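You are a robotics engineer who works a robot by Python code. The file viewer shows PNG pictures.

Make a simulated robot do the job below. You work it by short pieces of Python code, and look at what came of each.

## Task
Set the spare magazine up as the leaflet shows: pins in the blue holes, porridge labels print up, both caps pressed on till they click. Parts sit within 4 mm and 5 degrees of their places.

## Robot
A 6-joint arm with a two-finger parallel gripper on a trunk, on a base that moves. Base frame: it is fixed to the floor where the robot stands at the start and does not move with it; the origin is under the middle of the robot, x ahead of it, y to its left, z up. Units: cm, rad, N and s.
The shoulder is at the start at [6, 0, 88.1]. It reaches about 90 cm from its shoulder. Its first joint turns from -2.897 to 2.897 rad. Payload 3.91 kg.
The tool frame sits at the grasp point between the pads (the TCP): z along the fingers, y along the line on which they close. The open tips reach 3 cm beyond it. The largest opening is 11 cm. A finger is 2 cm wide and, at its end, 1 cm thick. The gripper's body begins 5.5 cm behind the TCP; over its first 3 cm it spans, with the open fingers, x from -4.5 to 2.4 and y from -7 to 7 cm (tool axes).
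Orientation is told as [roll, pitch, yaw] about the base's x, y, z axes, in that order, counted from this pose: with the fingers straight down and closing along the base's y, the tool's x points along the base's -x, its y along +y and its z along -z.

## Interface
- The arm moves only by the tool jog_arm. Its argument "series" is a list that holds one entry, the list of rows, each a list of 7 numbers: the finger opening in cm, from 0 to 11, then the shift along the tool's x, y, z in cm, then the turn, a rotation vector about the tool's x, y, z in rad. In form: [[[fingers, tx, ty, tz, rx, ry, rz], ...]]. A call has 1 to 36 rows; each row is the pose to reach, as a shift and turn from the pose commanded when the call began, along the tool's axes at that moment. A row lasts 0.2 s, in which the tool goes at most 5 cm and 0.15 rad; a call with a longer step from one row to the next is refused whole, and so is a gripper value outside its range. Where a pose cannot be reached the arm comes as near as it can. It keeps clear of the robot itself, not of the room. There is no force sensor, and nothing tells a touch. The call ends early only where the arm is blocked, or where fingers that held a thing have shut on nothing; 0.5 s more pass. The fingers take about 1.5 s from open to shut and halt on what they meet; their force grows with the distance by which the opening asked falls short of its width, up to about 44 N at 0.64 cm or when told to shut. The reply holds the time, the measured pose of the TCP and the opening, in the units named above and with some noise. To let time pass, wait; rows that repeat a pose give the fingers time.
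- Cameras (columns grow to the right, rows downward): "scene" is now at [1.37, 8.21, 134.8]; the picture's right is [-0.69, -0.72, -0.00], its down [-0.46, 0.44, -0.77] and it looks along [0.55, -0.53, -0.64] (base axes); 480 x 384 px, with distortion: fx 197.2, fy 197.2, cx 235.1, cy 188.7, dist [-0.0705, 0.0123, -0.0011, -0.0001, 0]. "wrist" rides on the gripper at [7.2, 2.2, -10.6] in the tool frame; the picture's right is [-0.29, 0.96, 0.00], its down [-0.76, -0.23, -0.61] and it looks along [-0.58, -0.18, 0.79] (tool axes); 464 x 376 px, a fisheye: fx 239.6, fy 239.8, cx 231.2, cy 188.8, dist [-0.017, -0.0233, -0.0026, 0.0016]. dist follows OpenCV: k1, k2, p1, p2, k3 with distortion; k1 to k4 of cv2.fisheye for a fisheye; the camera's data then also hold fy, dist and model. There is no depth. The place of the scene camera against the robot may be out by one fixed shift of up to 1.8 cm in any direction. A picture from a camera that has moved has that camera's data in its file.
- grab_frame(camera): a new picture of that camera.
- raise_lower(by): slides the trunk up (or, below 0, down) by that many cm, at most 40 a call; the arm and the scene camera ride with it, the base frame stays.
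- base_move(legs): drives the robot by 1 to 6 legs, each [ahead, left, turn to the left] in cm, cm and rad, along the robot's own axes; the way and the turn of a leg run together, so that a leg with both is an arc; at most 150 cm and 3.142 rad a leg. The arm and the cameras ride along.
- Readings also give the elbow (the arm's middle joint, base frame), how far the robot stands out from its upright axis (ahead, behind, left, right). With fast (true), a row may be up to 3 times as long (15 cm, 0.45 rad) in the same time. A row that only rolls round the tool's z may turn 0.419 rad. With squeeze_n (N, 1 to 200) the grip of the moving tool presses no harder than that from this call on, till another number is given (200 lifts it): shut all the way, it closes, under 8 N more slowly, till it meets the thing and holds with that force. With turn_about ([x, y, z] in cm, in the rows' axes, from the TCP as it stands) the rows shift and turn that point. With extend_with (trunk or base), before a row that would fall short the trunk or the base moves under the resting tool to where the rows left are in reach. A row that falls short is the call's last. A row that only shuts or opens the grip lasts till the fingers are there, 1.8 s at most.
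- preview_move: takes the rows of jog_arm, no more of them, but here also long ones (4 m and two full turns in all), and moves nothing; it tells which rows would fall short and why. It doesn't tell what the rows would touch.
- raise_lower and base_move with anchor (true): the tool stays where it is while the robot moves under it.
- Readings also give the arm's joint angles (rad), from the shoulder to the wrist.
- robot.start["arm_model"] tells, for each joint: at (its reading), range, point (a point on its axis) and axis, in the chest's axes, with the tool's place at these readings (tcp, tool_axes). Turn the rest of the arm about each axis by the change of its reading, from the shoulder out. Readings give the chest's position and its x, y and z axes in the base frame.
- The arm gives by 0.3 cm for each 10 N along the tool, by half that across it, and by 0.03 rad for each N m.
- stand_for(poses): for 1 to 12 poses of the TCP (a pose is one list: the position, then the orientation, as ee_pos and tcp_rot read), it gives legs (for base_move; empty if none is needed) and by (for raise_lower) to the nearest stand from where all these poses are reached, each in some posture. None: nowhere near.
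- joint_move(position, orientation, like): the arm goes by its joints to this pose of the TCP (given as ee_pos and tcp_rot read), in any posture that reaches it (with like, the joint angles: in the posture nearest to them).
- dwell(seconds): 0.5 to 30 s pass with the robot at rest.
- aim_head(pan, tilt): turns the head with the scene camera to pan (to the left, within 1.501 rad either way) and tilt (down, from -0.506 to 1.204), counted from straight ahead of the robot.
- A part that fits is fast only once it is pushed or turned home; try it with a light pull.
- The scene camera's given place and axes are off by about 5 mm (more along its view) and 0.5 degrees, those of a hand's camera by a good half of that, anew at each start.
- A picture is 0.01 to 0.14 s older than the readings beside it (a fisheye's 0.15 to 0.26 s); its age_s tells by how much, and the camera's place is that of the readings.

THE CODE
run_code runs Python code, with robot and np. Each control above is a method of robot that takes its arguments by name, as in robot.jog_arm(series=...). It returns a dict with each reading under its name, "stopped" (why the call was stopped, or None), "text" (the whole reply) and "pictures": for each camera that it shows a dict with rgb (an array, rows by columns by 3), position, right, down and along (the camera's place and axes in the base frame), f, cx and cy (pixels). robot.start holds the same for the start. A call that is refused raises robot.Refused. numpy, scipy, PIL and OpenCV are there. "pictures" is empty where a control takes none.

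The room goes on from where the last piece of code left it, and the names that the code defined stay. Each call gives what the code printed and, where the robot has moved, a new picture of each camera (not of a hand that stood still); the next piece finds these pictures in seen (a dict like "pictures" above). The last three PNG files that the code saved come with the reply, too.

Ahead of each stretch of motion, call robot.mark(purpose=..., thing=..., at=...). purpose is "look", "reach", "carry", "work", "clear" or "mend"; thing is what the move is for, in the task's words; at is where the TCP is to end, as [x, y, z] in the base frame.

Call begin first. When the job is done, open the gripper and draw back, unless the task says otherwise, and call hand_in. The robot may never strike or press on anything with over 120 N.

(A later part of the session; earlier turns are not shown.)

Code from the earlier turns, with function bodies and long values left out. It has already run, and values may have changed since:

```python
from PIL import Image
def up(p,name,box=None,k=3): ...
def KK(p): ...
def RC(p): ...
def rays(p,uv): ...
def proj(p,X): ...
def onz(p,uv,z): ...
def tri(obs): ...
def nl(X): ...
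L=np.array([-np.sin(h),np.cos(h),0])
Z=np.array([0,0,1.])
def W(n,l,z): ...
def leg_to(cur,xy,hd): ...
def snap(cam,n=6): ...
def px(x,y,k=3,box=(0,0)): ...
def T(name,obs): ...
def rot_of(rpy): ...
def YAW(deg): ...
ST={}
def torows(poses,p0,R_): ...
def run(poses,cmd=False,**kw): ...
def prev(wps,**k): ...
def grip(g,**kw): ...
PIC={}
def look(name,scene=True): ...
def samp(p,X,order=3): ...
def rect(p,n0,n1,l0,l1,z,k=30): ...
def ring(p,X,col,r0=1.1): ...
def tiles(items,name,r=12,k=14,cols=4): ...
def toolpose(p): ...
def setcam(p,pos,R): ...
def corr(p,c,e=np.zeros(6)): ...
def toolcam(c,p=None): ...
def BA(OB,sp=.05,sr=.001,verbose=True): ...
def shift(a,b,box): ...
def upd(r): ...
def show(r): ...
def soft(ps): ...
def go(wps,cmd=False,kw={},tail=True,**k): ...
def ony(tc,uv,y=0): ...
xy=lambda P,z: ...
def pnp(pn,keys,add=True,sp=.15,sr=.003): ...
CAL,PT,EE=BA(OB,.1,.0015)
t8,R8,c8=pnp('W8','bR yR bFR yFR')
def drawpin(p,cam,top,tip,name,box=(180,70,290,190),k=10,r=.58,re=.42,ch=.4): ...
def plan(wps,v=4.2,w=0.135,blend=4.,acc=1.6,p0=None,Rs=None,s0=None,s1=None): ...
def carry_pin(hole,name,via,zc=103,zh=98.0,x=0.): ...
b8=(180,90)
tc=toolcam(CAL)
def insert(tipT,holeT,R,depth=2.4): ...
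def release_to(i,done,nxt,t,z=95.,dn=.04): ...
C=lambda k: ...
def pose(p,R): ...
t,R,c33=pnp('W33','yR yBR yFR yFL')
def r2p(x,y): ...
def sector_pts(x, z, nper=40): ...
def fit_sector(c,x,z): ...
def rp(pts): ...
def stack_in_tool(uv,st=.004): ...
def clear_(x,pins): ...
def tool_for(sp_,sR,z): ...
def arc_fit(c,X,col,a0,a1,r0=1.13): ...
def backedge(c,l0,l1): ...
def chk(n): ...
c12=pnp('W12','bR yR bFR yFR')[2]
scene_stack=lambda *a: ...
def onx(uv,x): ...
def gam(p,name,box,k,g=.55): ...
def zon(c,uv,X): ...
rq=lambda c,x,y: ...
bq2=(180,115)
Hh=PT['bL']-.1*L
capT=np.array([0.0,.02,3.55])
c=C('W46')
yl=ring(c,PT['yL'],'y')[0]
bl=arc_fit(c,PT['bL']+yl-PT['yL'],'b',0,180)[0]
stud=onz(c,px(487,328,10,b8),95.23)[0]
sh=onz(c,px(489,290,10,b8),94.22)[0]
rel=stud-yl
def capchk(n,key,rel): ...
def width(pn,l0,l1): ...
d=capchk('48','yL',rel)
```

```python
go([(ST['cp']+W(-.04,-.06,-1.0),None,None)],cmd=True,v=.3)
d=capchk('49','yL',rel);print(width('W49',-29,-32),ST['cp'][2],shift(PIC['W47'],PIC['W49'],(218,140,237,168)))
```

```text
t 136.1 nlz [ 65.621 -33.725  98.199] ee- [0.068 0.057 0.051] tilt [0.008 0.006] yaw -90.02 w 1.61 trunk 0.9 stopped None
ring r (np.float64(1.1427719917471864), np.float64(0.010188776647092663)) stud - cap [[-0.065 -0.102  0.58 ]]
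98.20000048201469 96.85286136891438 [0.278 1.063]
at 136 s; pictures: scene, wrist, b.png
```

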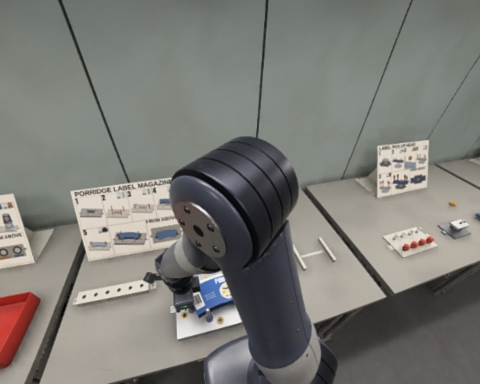

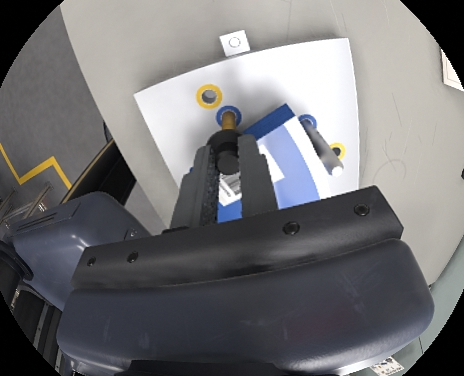

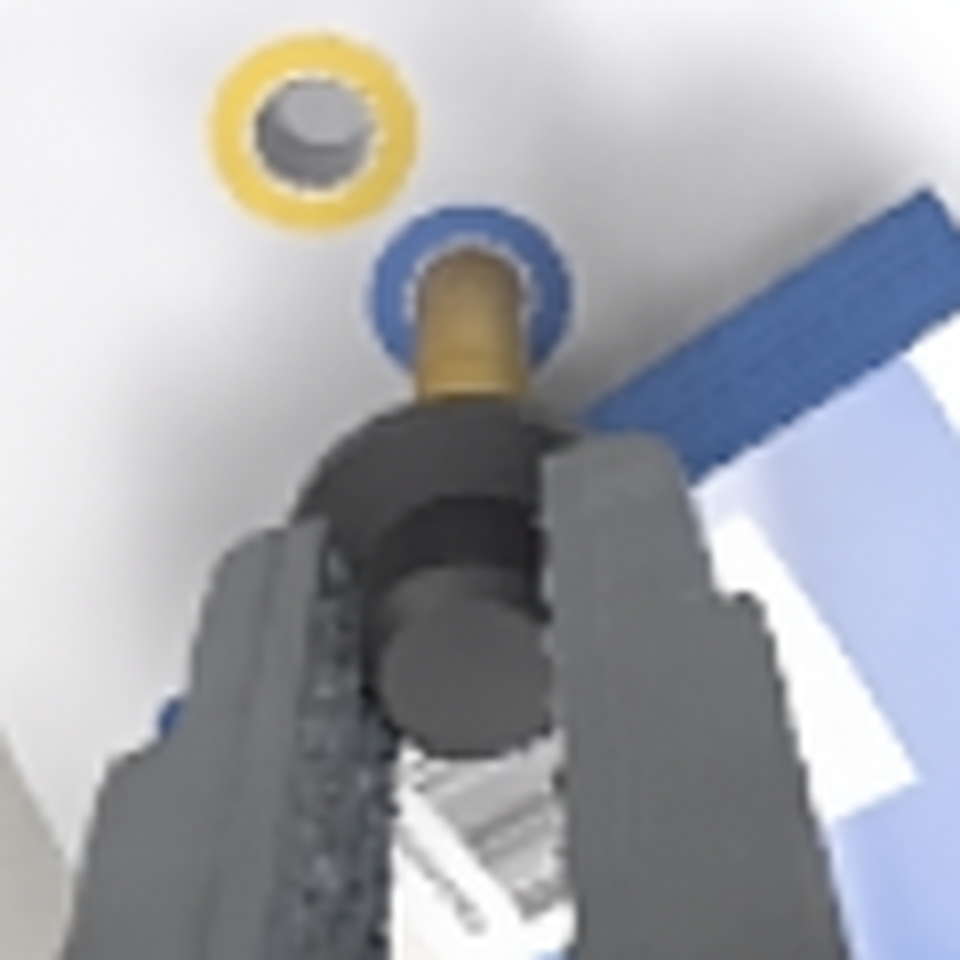

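```python
from scipy.ndimage import gaussian_filter
c4=pnp('W4','yFL bFL yBL bBL bL yL',sp=.5)[2];c19=pnp('W19','yFL bFL yBL bL yL')[2];c3=pnp('W3','bR yR bBR bFR yFR yBR yFL bFL')[2]
def hp(c,z,box):
    a=rect(c,*box,z,12).astype(float).mean(-1);return gaussian_filter(a,.8)-gaussian_filter(a,5)
for A,B,box in((c4,c33,(81,86,-51.5,-43.5)),(c19,c33,(81,86,-51.5,-43.5)),(c4,c12,(81,88,-51.5,-46.5)),(c3,c33,(68,78,-70,-66.5)),(c8,c33,(70,78,-70,-66.5))):
    zs=np.arange(85,86.6,.05);sc=[np.corrcoef(hp(A,z,box).ravel(),hp(B,z,box).ravel())[0,1] for z in zs];print('table z',zs[np.argmax(sc)].round(2),max(sc).round(2))
PIC['W49b']=snap('wrist',16)
def pinstrip(names):
    o=[]
    for k in names:
        a=PIC[k]['rgb'][100:135,218:240].astype(float);m=a[12:27,7:15].reshape(-1,3);a=((a-m.mean(0))*3+128).clip(0,255).astype(np.uint8)
        o.append(np.array(Image.fromarray(a).resize((22*12,35*12),Image.BICUBIC)))
    Image.fromarray(np.hstack(o)).save('a.png')
pinstrip(['W31','W47','W48','W49b'])
up(PIC['W45'],'b.png',(0,250,80,345),11)
```

```text
W4 pnp E [ 0.056 -0.367  0.008] [-0.258  0.138 -1.123] rms px 0.041812114551536404
W19 pnp E [ 0.04  -0.063  0.04 ] [ 1.133 -0.319 -1.251] rms px 0.058504015739111986
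W3 pnp E [ 0.055  0.006 -0.001] [-0.018 -0.868 -0.686] rms px 0.03836814589400772
table z 85.55 0.87
table z 85.55 0.88
table z 85.55 0.23
table z 85.8 0.83
table z 85.55 0.79
at 136 s; pictures: a.png, b.png
```

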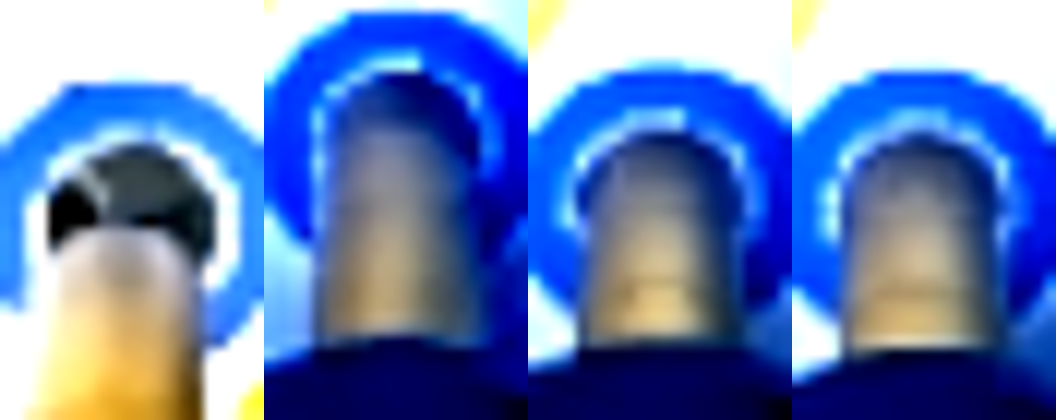

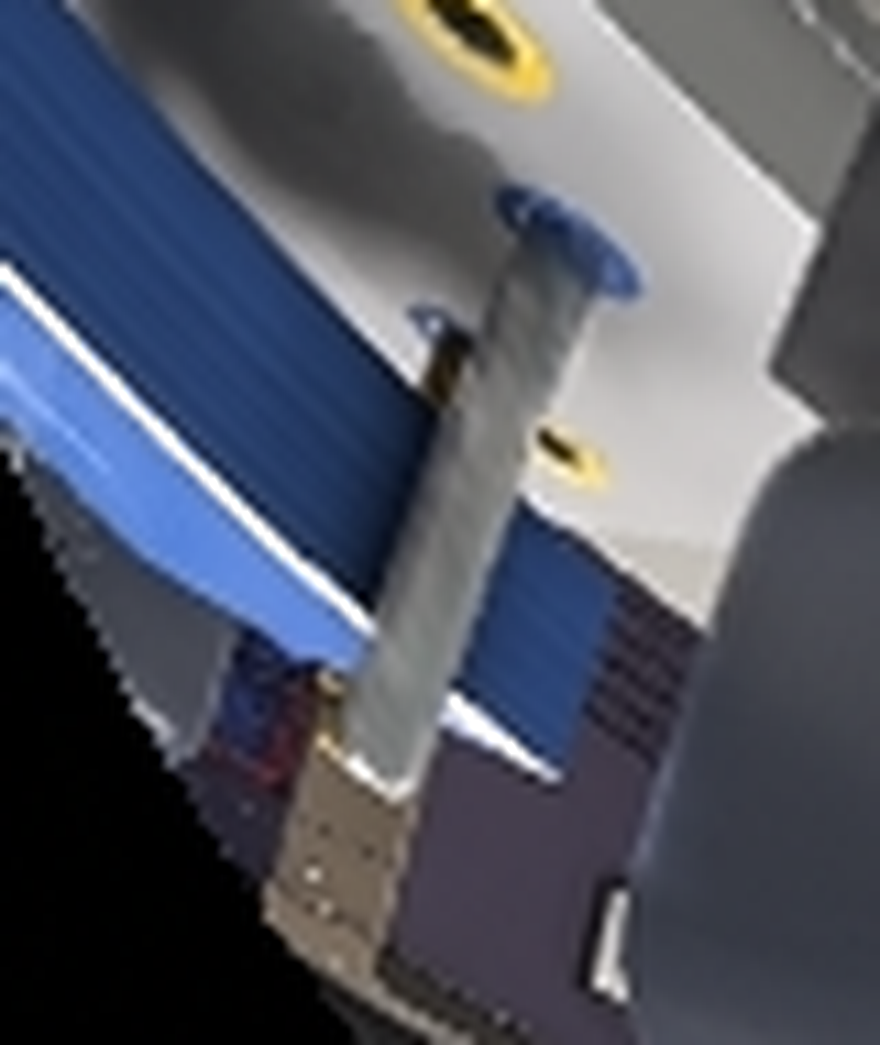

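```python
robot.mark(purpose="work",thing="light pull on first cap",at=xy(ST['cp'],99.0).tolist())
go([(xy(ST['cp'],99.05),None,None)],cmd=True,v=.7,s1=(.7,.3))
d=capchk('50','yL',rel);print(width('W50',-29,-32),ST['cp'][2],shift(PIC['W47'],PIC['W50'],(218,140,237,168)))
PIC['W50b']=snap('wrist',16);pinstrip(['W47','W48','W49b','W50b'])
```

```text
t 137.8 nlz [ 65.84  -33.731  98.902] ee- [-0.147  0.01  -0.002] tilt [0.005 0.004] yaw -90.03 w 1.61 trunk 0.9 stopped None
ring r (np.float64(1.1474999785686175), np.float64(0.010712873253535165)) stud - cap [[-0.058 -0.091 -0.122]]
98.84934992615378 99.05 [0.223 1.087]
at 138 s; pictures: scene, wrist, b.png, a.png
```

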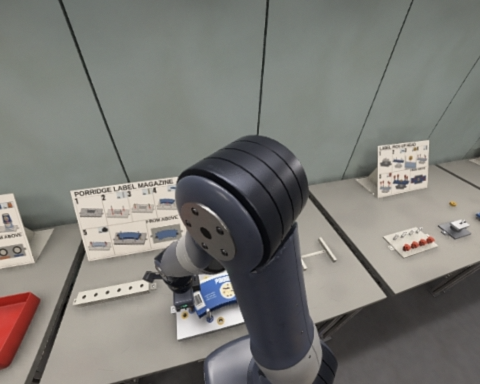

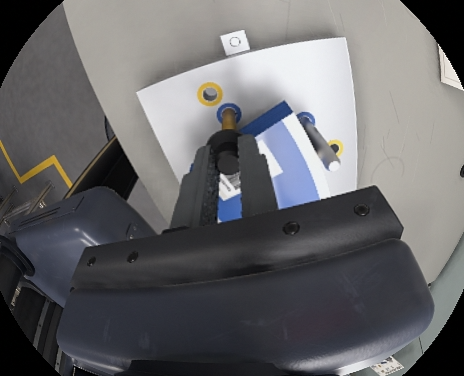

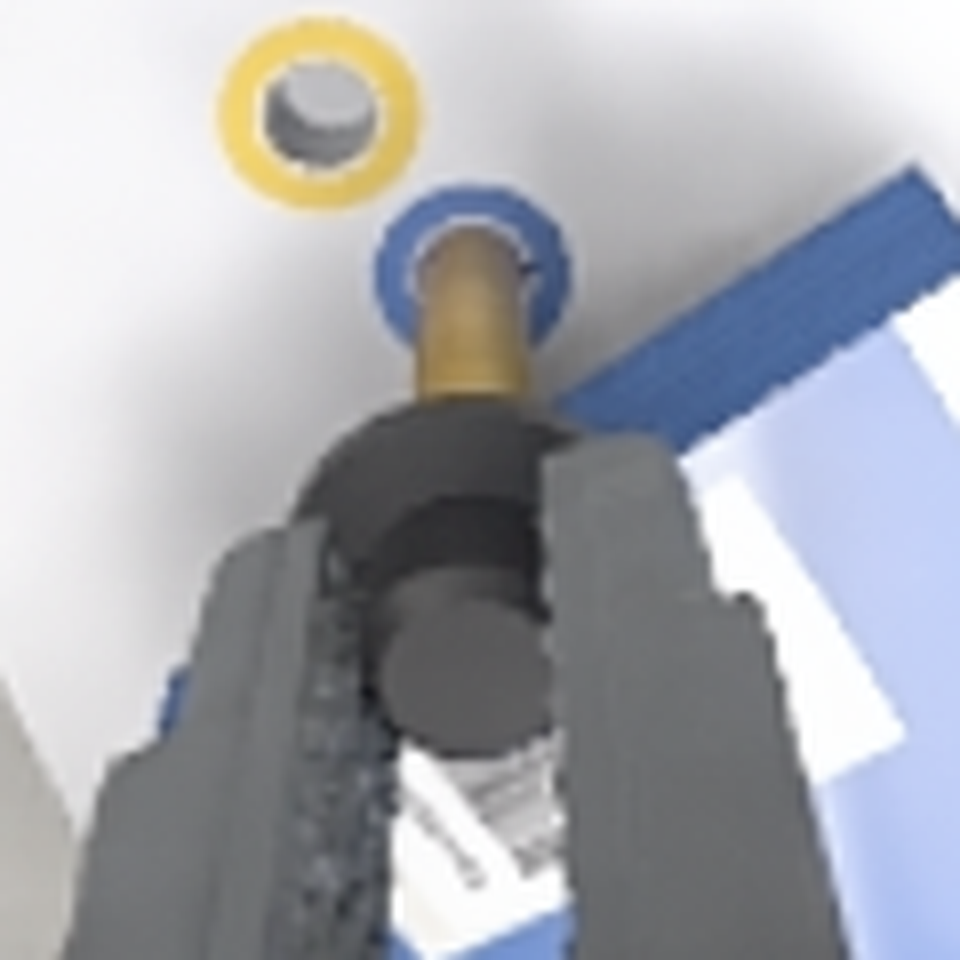

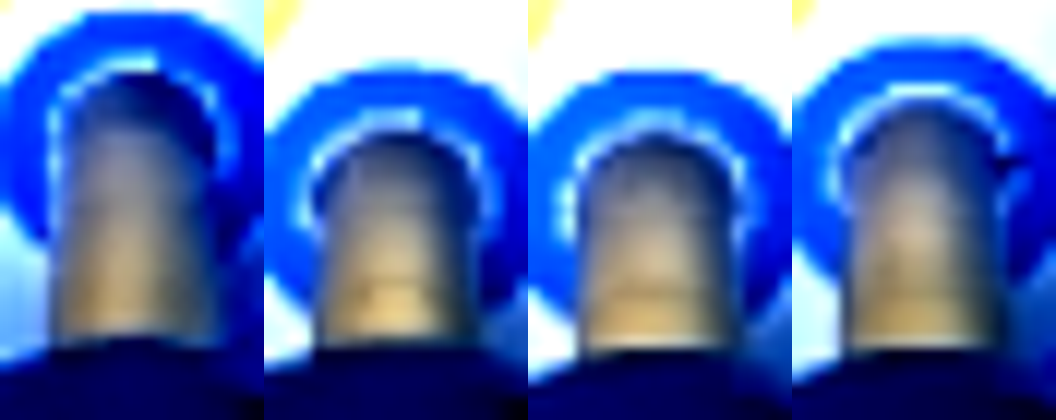

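```python
def prof(k,u0=225,u1=233):
    a=PIC[k]['rgb'][114:129,u0:u1].astype(float).mean((1,2));return (2*a[1:-1]-a[:-2]-a[2:]).round(0)
for k in('W47','W48','W49b','W50b'): print(k,prof(k))
robot.mark(purpose="work",thing="seat left brass pin with its cap",at=xy(ST['cp'],98.2).tolist())
go([(xy(ST['cp'],97.75),None,None)],cmd=True,v=.5,tail=False)
robot.mark(purpose="clear",thing="first cap",at=xy(ST['cp'],103).tolist())
grip(4.0);ST['cp']=(ST['p']+ST['pm'])/2
look('51',False)
ks=[('W43',np.array([341.5,173.5])),('W42',px(969,451))]
for k,uv in ks: print(k,nl(onz(C(k),uv,87.6)))
up(PIC['W51'],'a.png',(170,80,290,200),7)
gam(PIC['W43'],'c.png',(305,135,365,190),14)
```

```text
W47 [ 2. -1. -2.  0.  1.  0.  0.  2. -1. -1. -2.  8. 23.]
W48 [ 2.  4. -4.  1.  1.  0.  2.  4. -6. -1. -1.  9. 22.]
W49b [-1.  1.  4. -4.  1.  1.  2.  3.  1. -9.  2.  1. -4.]
W50b [ 1.  2.  1. -1.  4.  1. -1. -2.  1. -5.  2.  1. -3.]
t 139.2 nlz [ 65.844 -33.632  98.126] ee- [-0.074 -0.04   0.094] tilt [0.006 0.003] yaw -90.07 w 1.61 trunk 0.9 stopped None
t 140.0 nlz [ 65.828 -33.649  98.139] ee- [ 0.047 -0.128 -0.009] tilt [0.001 0.004] yaw -90.07 w 4.0 trunk 0.9 stopped None
W43 [[106.364 -52.037  87.6  ]]
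W42 [[106.363 -52.147  87.6  ]]
at 140 s; pictures: scene, wrist, a.png, c.png
```

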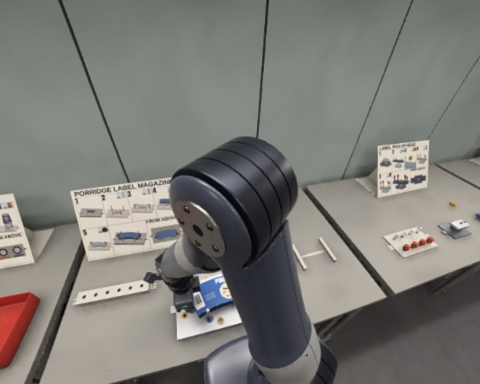

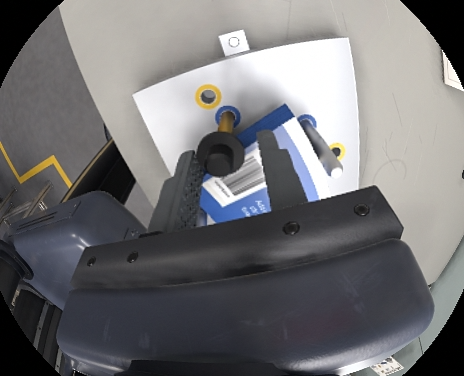

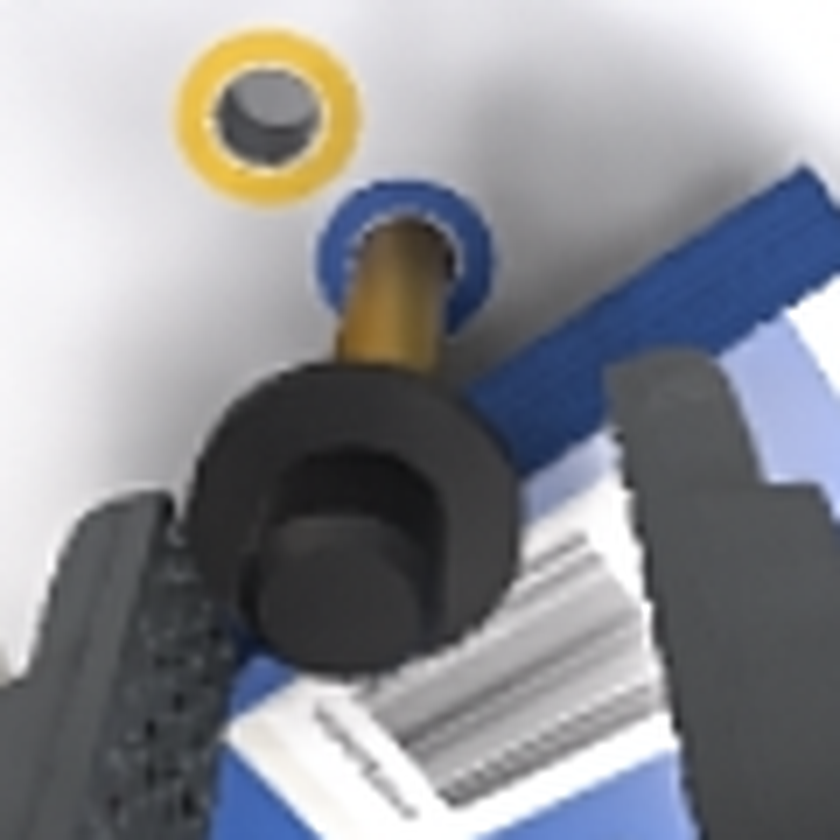

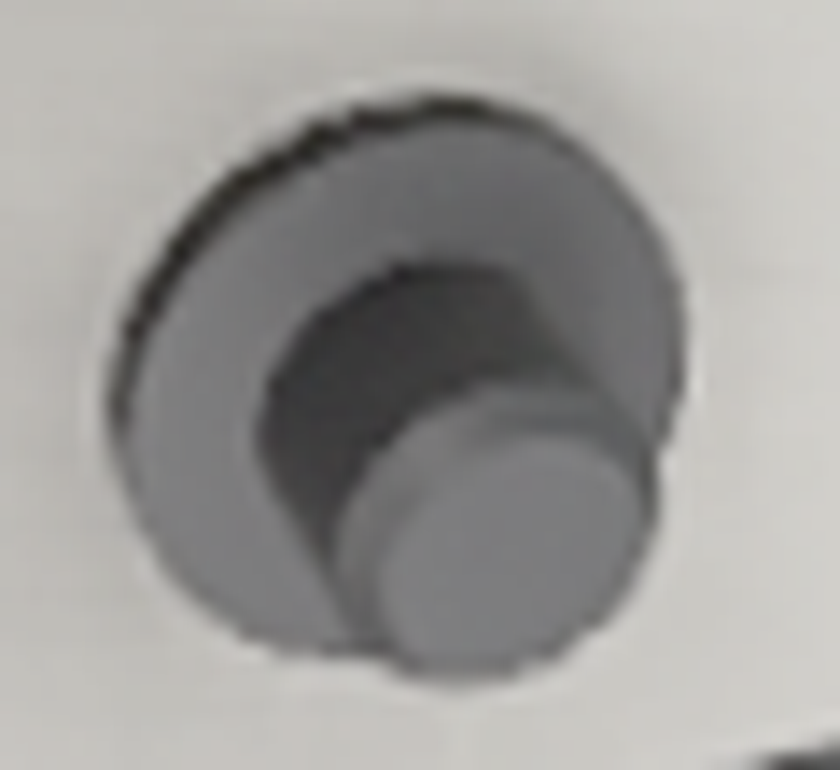

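```python
ST['cp']=xy(ST['cp'],97.75)
go([(xy(ST['cp'],101.8),None,None)],cmd=True,v=1.5,s0=(.6,.5),s1=(.2,.5))
look('52');c=C('W52');yl=ring(c,PT['yL'],'y')[0];print('hole',nl(PT['bL']+yl-PT['yL']))
gam(PIC['W52'],'a.png',(180,80,280,180),10,.6)
print((proj(c,xy(PT['bL']+yl-PT['yL'],96.4))-[180,80]+.5)*10)
```

```text
t 141.4 nlz [ 65.773 -33.498 101.731] ee- [-0.098 -0.255  0.009] tilt [ 0.003 -0.001] yaw -90.15 w 4.02 trunk 0.9 stopped None
hole [[ 65.858 -33.532  88.17 ]]
[[499.095 580.795]]
at 141 s; pictures: scene, wrist, a.png
```

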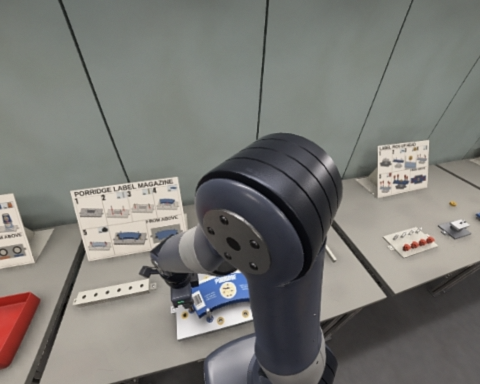

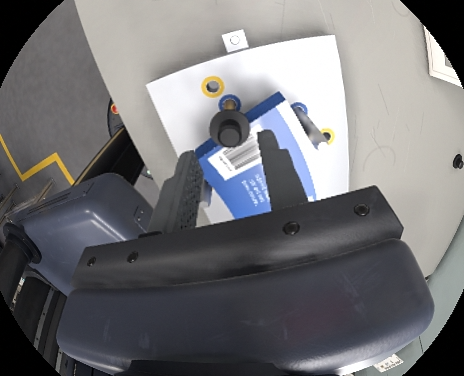

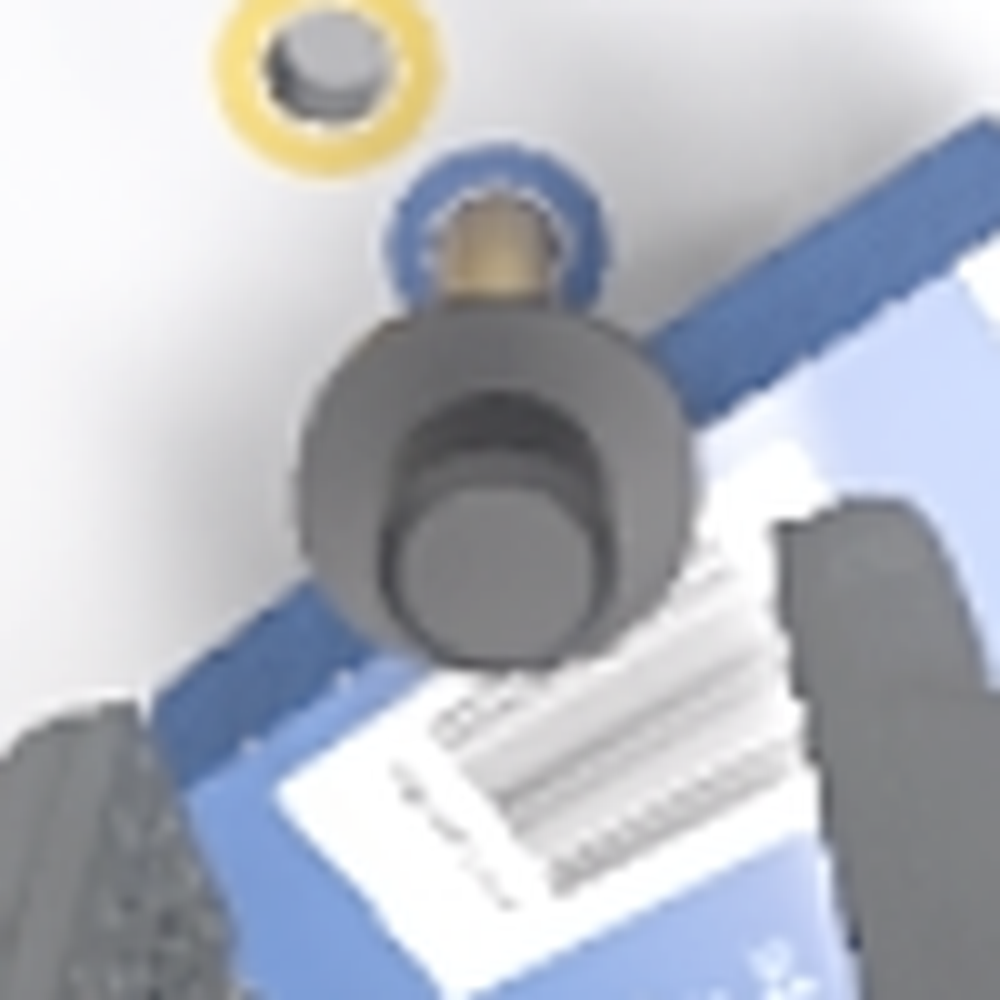

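```python
g1=W(106.38,-51.85,89.58)
robot.mark(purpose="reach",thing="second cap",at=g1.tolist())
ST['cp']=(ST['p']+ST['pm'])/2
WPS=[(W(78,-39,101.8),None,None),(xy(g1,96.5),YAW(-90),None),(g1+.04*Z,None,None)]
r_=prev(WPS,blend=[6,3])
if 'every row' in r_['text']:
    go(WPS,cmd=True,blend=[6,3],s1=(.6,.5))
    look('53');gam(PIC['W53'],'a.png',(180,115,280,195),10);up(PIC['S53'],'b.png',(160,240,290,350),8)
```

```text
14 every row is in reach
t 145.4 nlz [106.55  -51.99   89.581] ee- [-0.153 -0.057 -0.071] tilt [0.003 0.001] yaw -90.09 w 4.02 trunk 0.9 stopped None
at 145 s; pictures: scene, wrist, a.png, b.png
```

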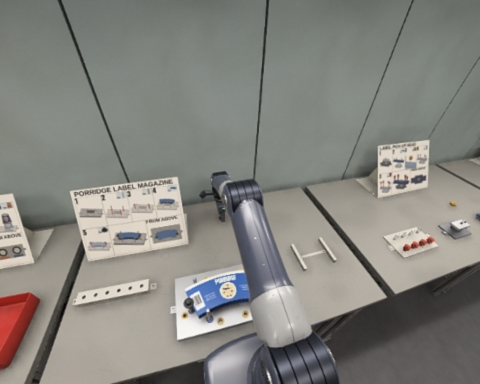

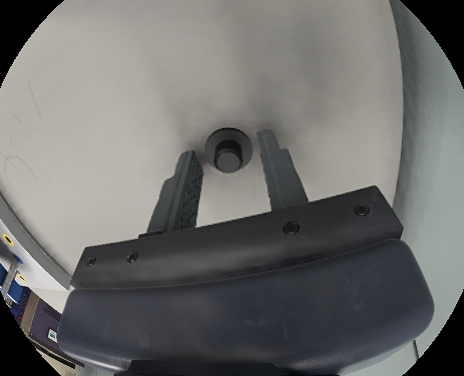

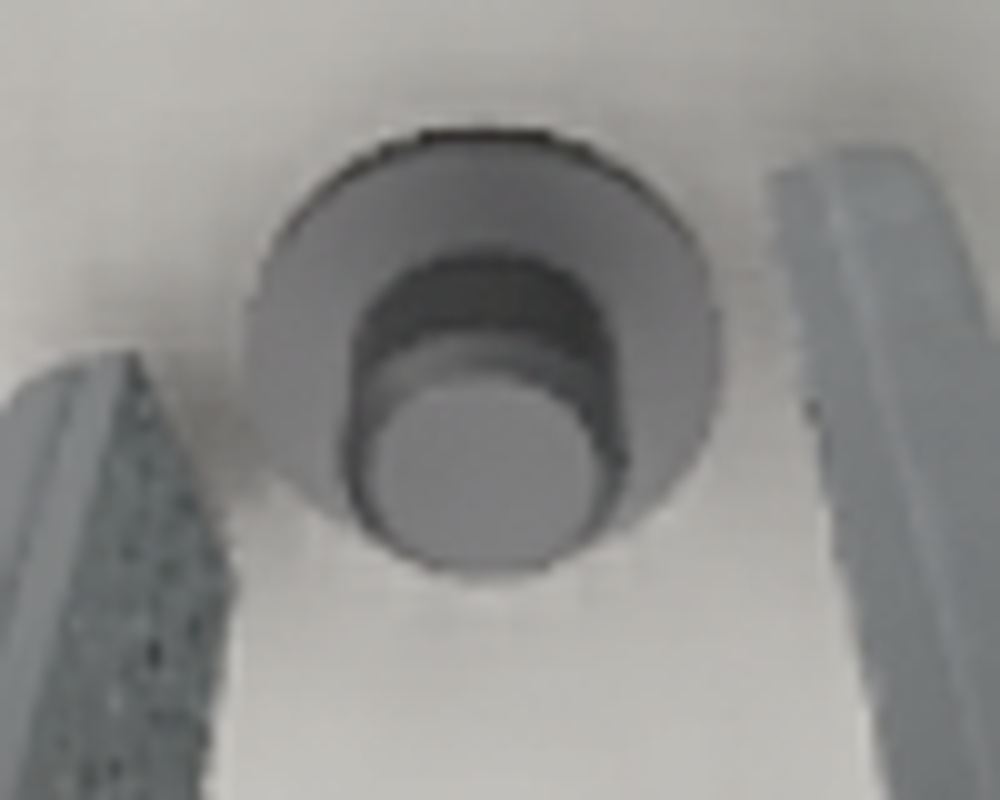

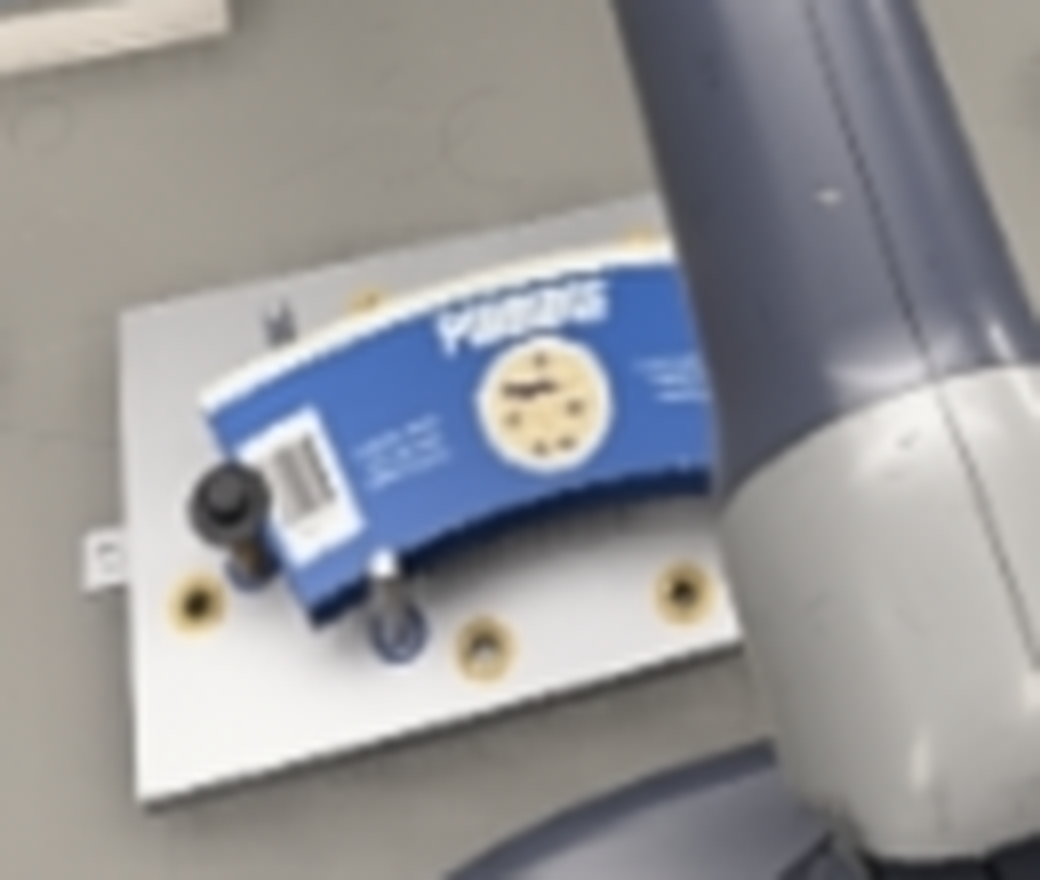

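```python
grip(0);look('54',False);gam(PIC['W54'],'c.png',(180,115,280,195),10)
if 1.4<ST['w']<1.8:
    Hh=PT['bR']
    robot.mark(purpose="carry",thing="second cap onto right brass pin",at=xy(Hh,98.3).tolist())
    ST['cp']=(ST['p']+ST['pm'])/2
    WPS=[(xy(ST['cp'],94),YAW(-84),None),(W(85,-56,104.3),YAW(-24),None),(xy(Hh,104.3),YAW(30),None)]
    r_=prev(WPS,blend=[2.5,6])
    if 'every row' in r_['text']:
        go(WPS,cmd=True,blend=[2.5,6],s1=(.3,.5))
        up(look('55'),'a.png');gam(PIC['W55'],'b.png',(180,90,280,190),10,.8)
```

```text
t 146.2 nlz [106.527 -52.014  89.597] ee- [-0.152 -0.055 -0.067] tilt [ 0.002 -0.   ] yaw -90.09 w 1.64 trunk 0.9 stopped None
18 every row is in reach
t 150.6 nlz [ 65.69  -59.251 104.437] ee- [ 0.161 -0.143  0.003] tilt [ 0.001 -0.002] yaw 29.67 w 1.64 trunk 0.9 stopped None
at 151 s; pictures: scene, wrist, c.png, a.png, b.png
```

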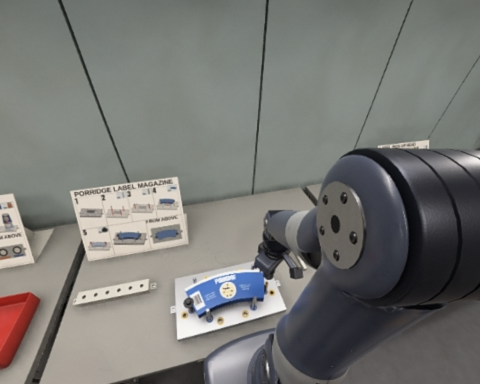

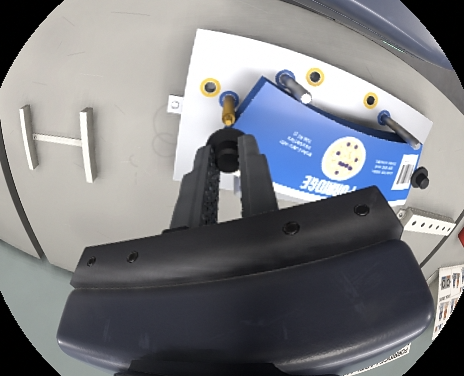

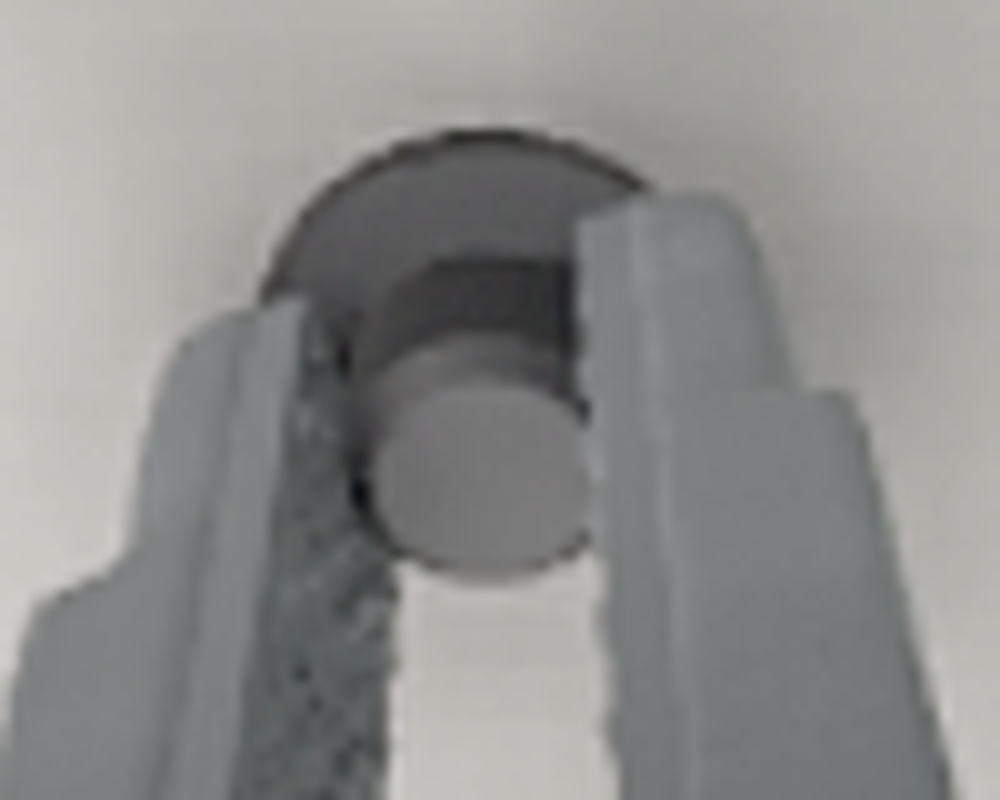

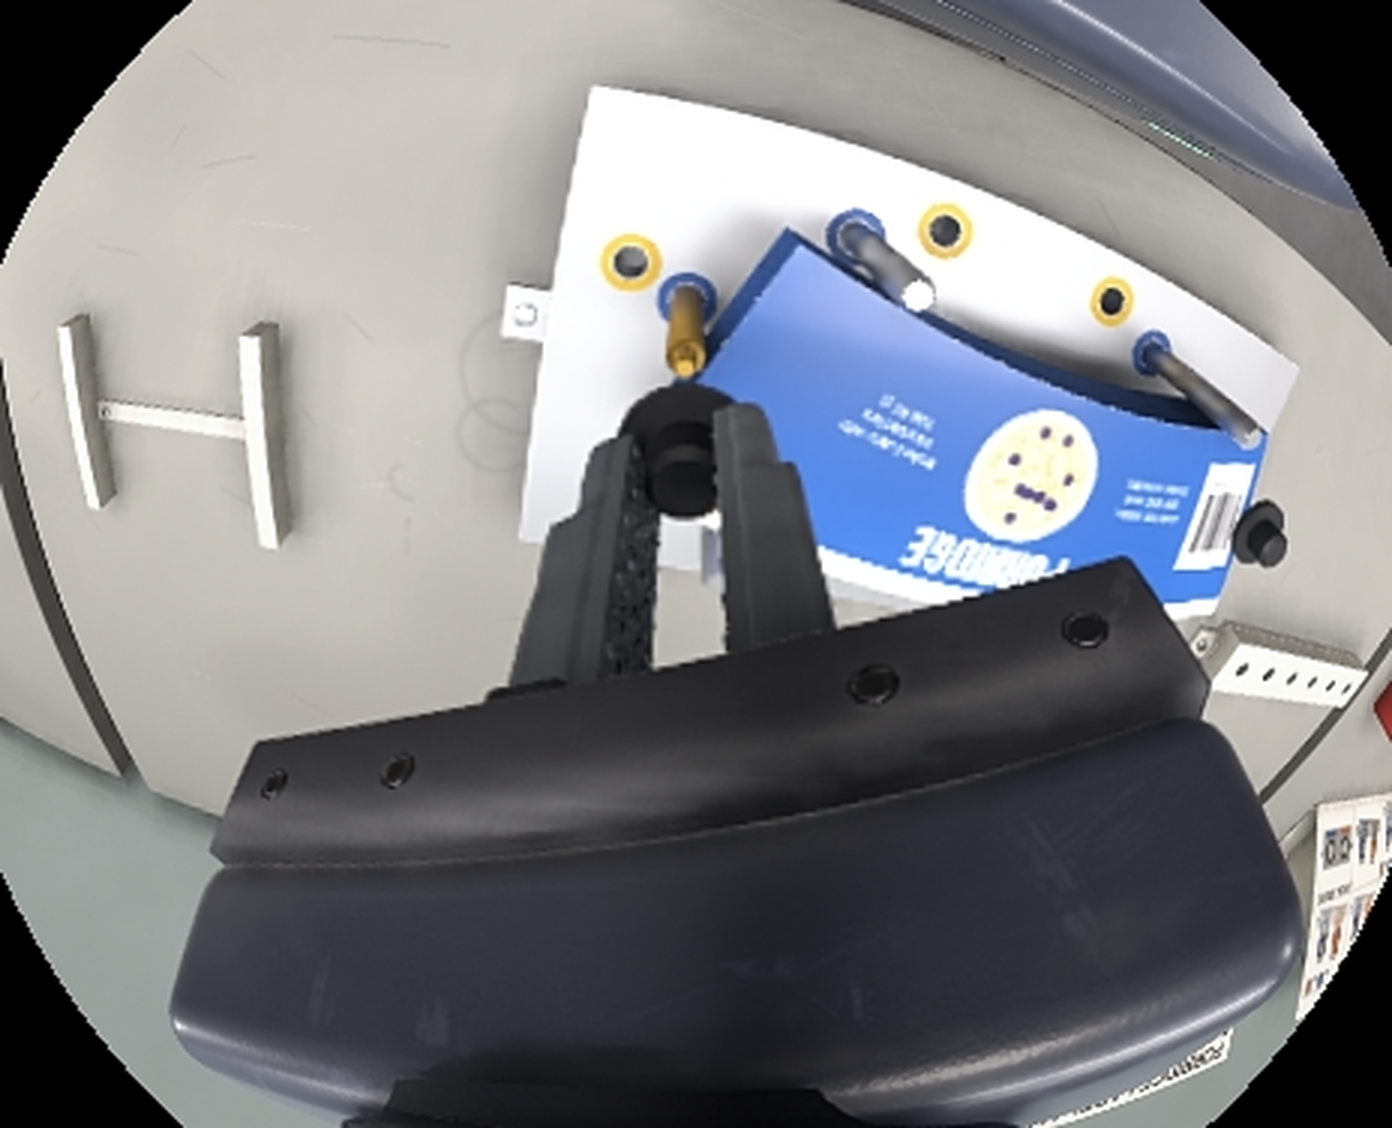

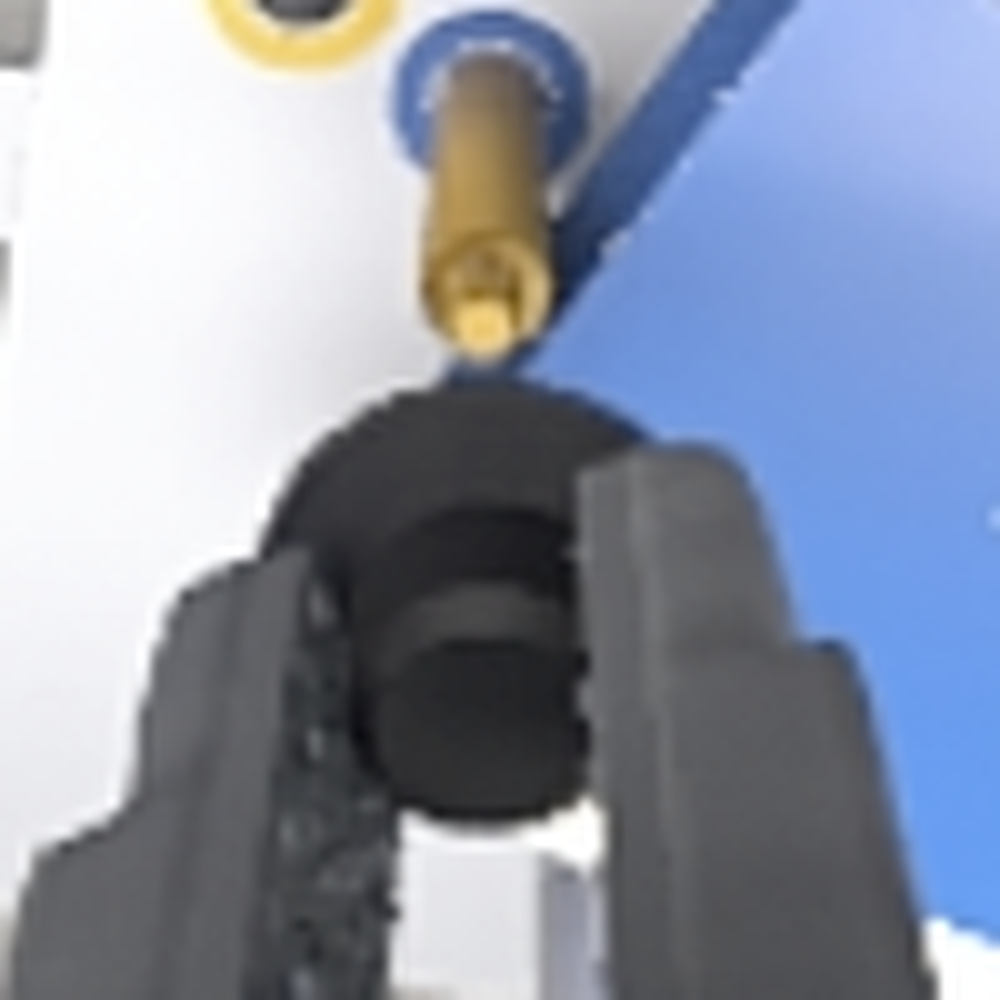

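```python
capT=np.array([-0.04,0.,3.55])
c=C('W55');yl=ring(c,PT['yR'],'y')[0]
stud=onz(c,px(483,329,10,b8),95.27)[0];sh=onz(c,px(486,293,10,b8),94.26)[0]
print('hole',nl(PT['bR']+yl-PT['yR']),'shoulder',nl(sh),'stud',nl(stud))
relR=stud-yl;relR[2]=95.23-yl[2]
d=yl+relR-(ST['p']+ST['R'].apply(capT));print(nl(d))
ST['cp']=ST['p'].copy()
go([(ST['cp']+d+.7*Z,None,None)],cmd=True,v=1.6,s1=(.3,.4))
d=capchk('56','yR',relR);print(nl(pnp('W56','yR yFR yFL')[0]),nl(ST['cp']))
```

```text
hole [[ 65.985 -59.277  88.165]] shoulder [[ 66.066 -59.243  94.26 ]] stud [[ 66.032 -59.267  95.27 ]]
[[ 0.302 -0.028 -5.658]]
t 152.4 nlz [ 66.22  -59.282  99.463] ee- [-0.19  -0.158 -0.063] tilt [ 0.001 -0.002] yaw 29.61 w 1.64 trunk 0.9 stopped None
ring r (np.float64(1.1430801868442384), np.float64(0.010703492972578433)) stud - cap [[-0.1    0.057 -0.683]]
W56 pnp E [-0.145 -0.035 -0.136] [-0.843  0.638  1.287] rms px 0.06104933751517221
[[ 66.075 -59.316  99.327]] [[ 65.992 -59.279  99.48 ]]
at 152 s; pictures: scene, wrist, b.png
```

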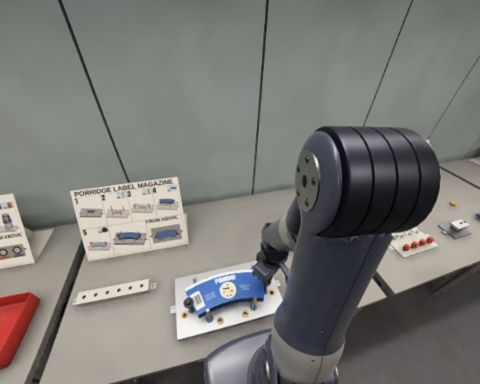

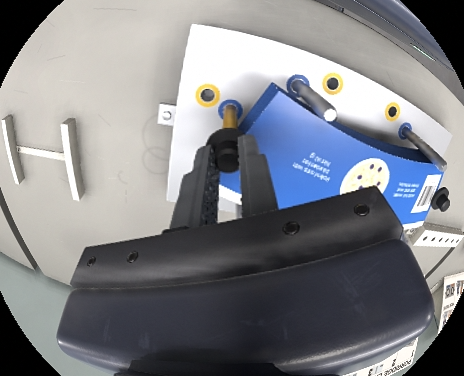

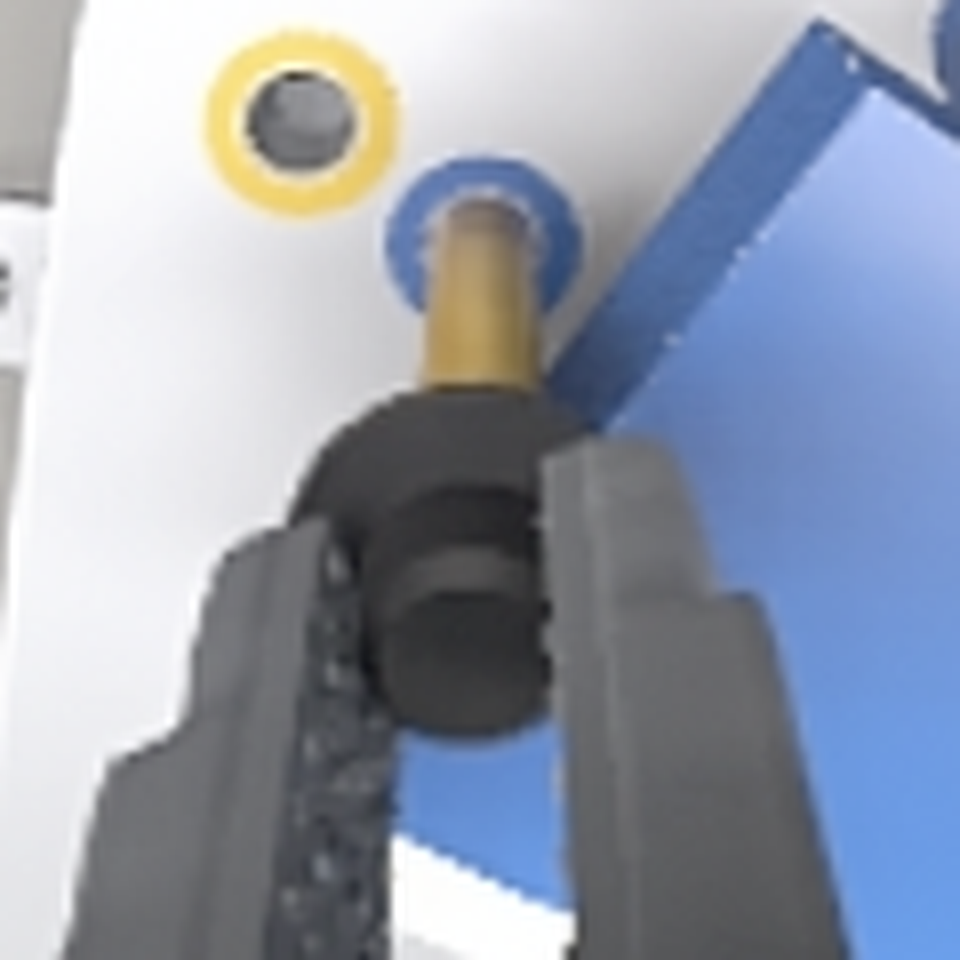

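```python
robot.mark(purpose="work",thing="press second cap onto right brass pin",at=xy(ST['cp'],98.25).tolist())
p=ST['cp']+W(-.11,.05,0)
go([(p-.05*Z,None,None),(xy(p,97.95),None,None)],cmd=True,v=.35,blend=.05,s0=(.2,.15),tail=False)
zz=(ST['p'][2]+ST['pm'][2])/2;print(zz)
if zz<98.65:
    go([(xy(p,97.0),None,None)],cmd=True,v=.3)
d=capchk('57','yR',relR);print(nl(pnp('W57','yR yFR yFL')[0]),nl(ST['cp']),shift(PIC['W56'],PIC['W57'],(218,140,237,168)))
PIC['W57b']=snap('wrist',16);pinstrip(['W56','W57b'])
for k in('W56','W57b'): print(k,prof(k))
```

```text
t 153.9 nlz [ 66.143 -59.141  98.21 ] ee- [-0.137  0.023  0.15 ] tilt [0.008 0.001] yaw 29.65 w 1.64 trunk 0.9 stopped None
98.28504303195261
t 155.2 nlz [ 66.021 -59.186  98.188] ee- [-0.04  -0.155  0.032] tilt [0.006 0.001] yaw 29.56 w 1.64 trunk 0.9 stopped None
ring r (np.float64(1.1378380437918252), np.float64(0.010228948995166012)) stud - cap [[-0.079 -0.081  0.592]]
W57 pnp E [-0.008  0.001 -0.072] [-1.187  0.252  0.751] rms px 0.06089821154960926
[[ 66.013 -59.185  98.116]] [[ 65.882 -59.229  97.   ]] [0.099 1.704]
W56 [ 0. -1. -1.  0.  2.  1. -0.  1. -3. -0. -2. 14. 46.]
W57b [  3.  -0.  -5.   2.   5.   1.  -0.  -1. -13.  10.  -0.   7.  23.]
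at 155 s; pictures: scene, wrist, b.png, a.png
```

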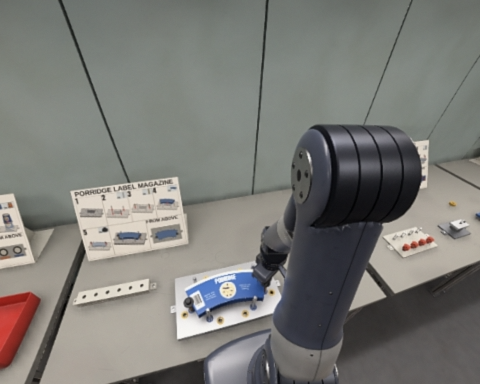

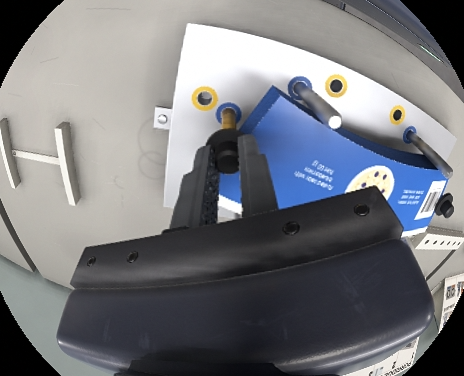

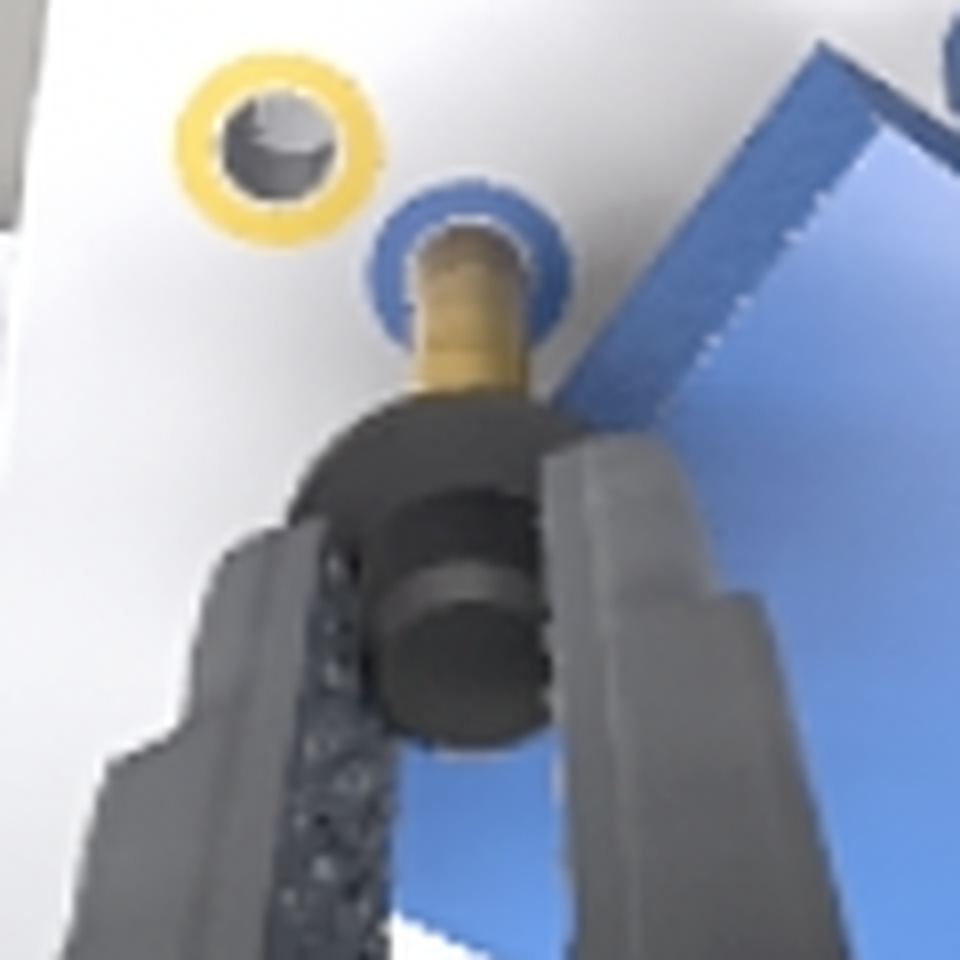

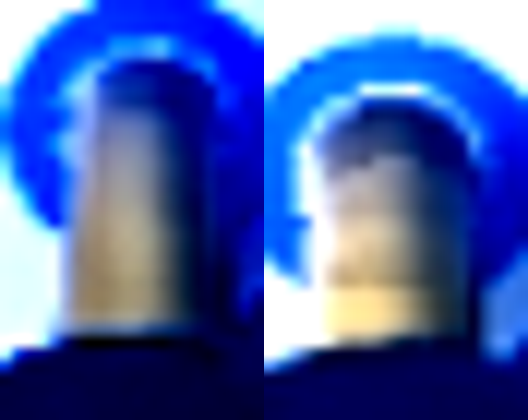

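```python
robot.mark(purpose="work",thing="light pull on second cap",at=xy(ST['cp'],98.9).tolist())
go([(xy(ST['cp'],99.05),None,None)],cmd=True,v=.7,s1=(.7,.3))
d=capchk('58','yR',relR);print(nl(pnp('W58','yR yFR yFL')[0]),nl(ST['cp']),shift(PIC['W57'],PIC['W58'],(218,140,237,168)))
PIC['W58b']=snap('wrist',16);pinstrip(['W56','W57b','W58b'])
for k in('W56','W57b','W58b'): print(k,prof(k))
```

```text
t 157.0 nlz [ 66.036 -59.242  99.103] ee- [-0.023 -0.094 -0.203] tilt [0.006 0.001] yaw 29.7 w 1.64 trunk 0.9 stopped None
ring r (np.float64(1.1467551163391643), np.float64(0.009194523379800321)) stud - cap [[ 0.016 -0.1   -0.323]]
W58 pnp E [-0.067  0.07  -0.229] [-1.359  0.417  0.57 ] rms px 0.0649150081815488
[[ 65.969 -59.172  98.874]] [[ 65.882 -59.229  99.05 ]] [0.013 0.02 ]
W56 [ 0. -1. -1.  0.  2.  1. -0.  1. -3. -0. -2. 14. 46.]
W57b [  3.  -0.  -5.   2.   5.   1.  -0.  -1. -13.  10.  -0.   7.  23.]
W58b [  6.   0.  -3.   2.  -1.   0.  -1.   0. -10.   9.  -0.   5.  17.]
at 157 s; pictures: scene, wrist, b.png, a.png
```

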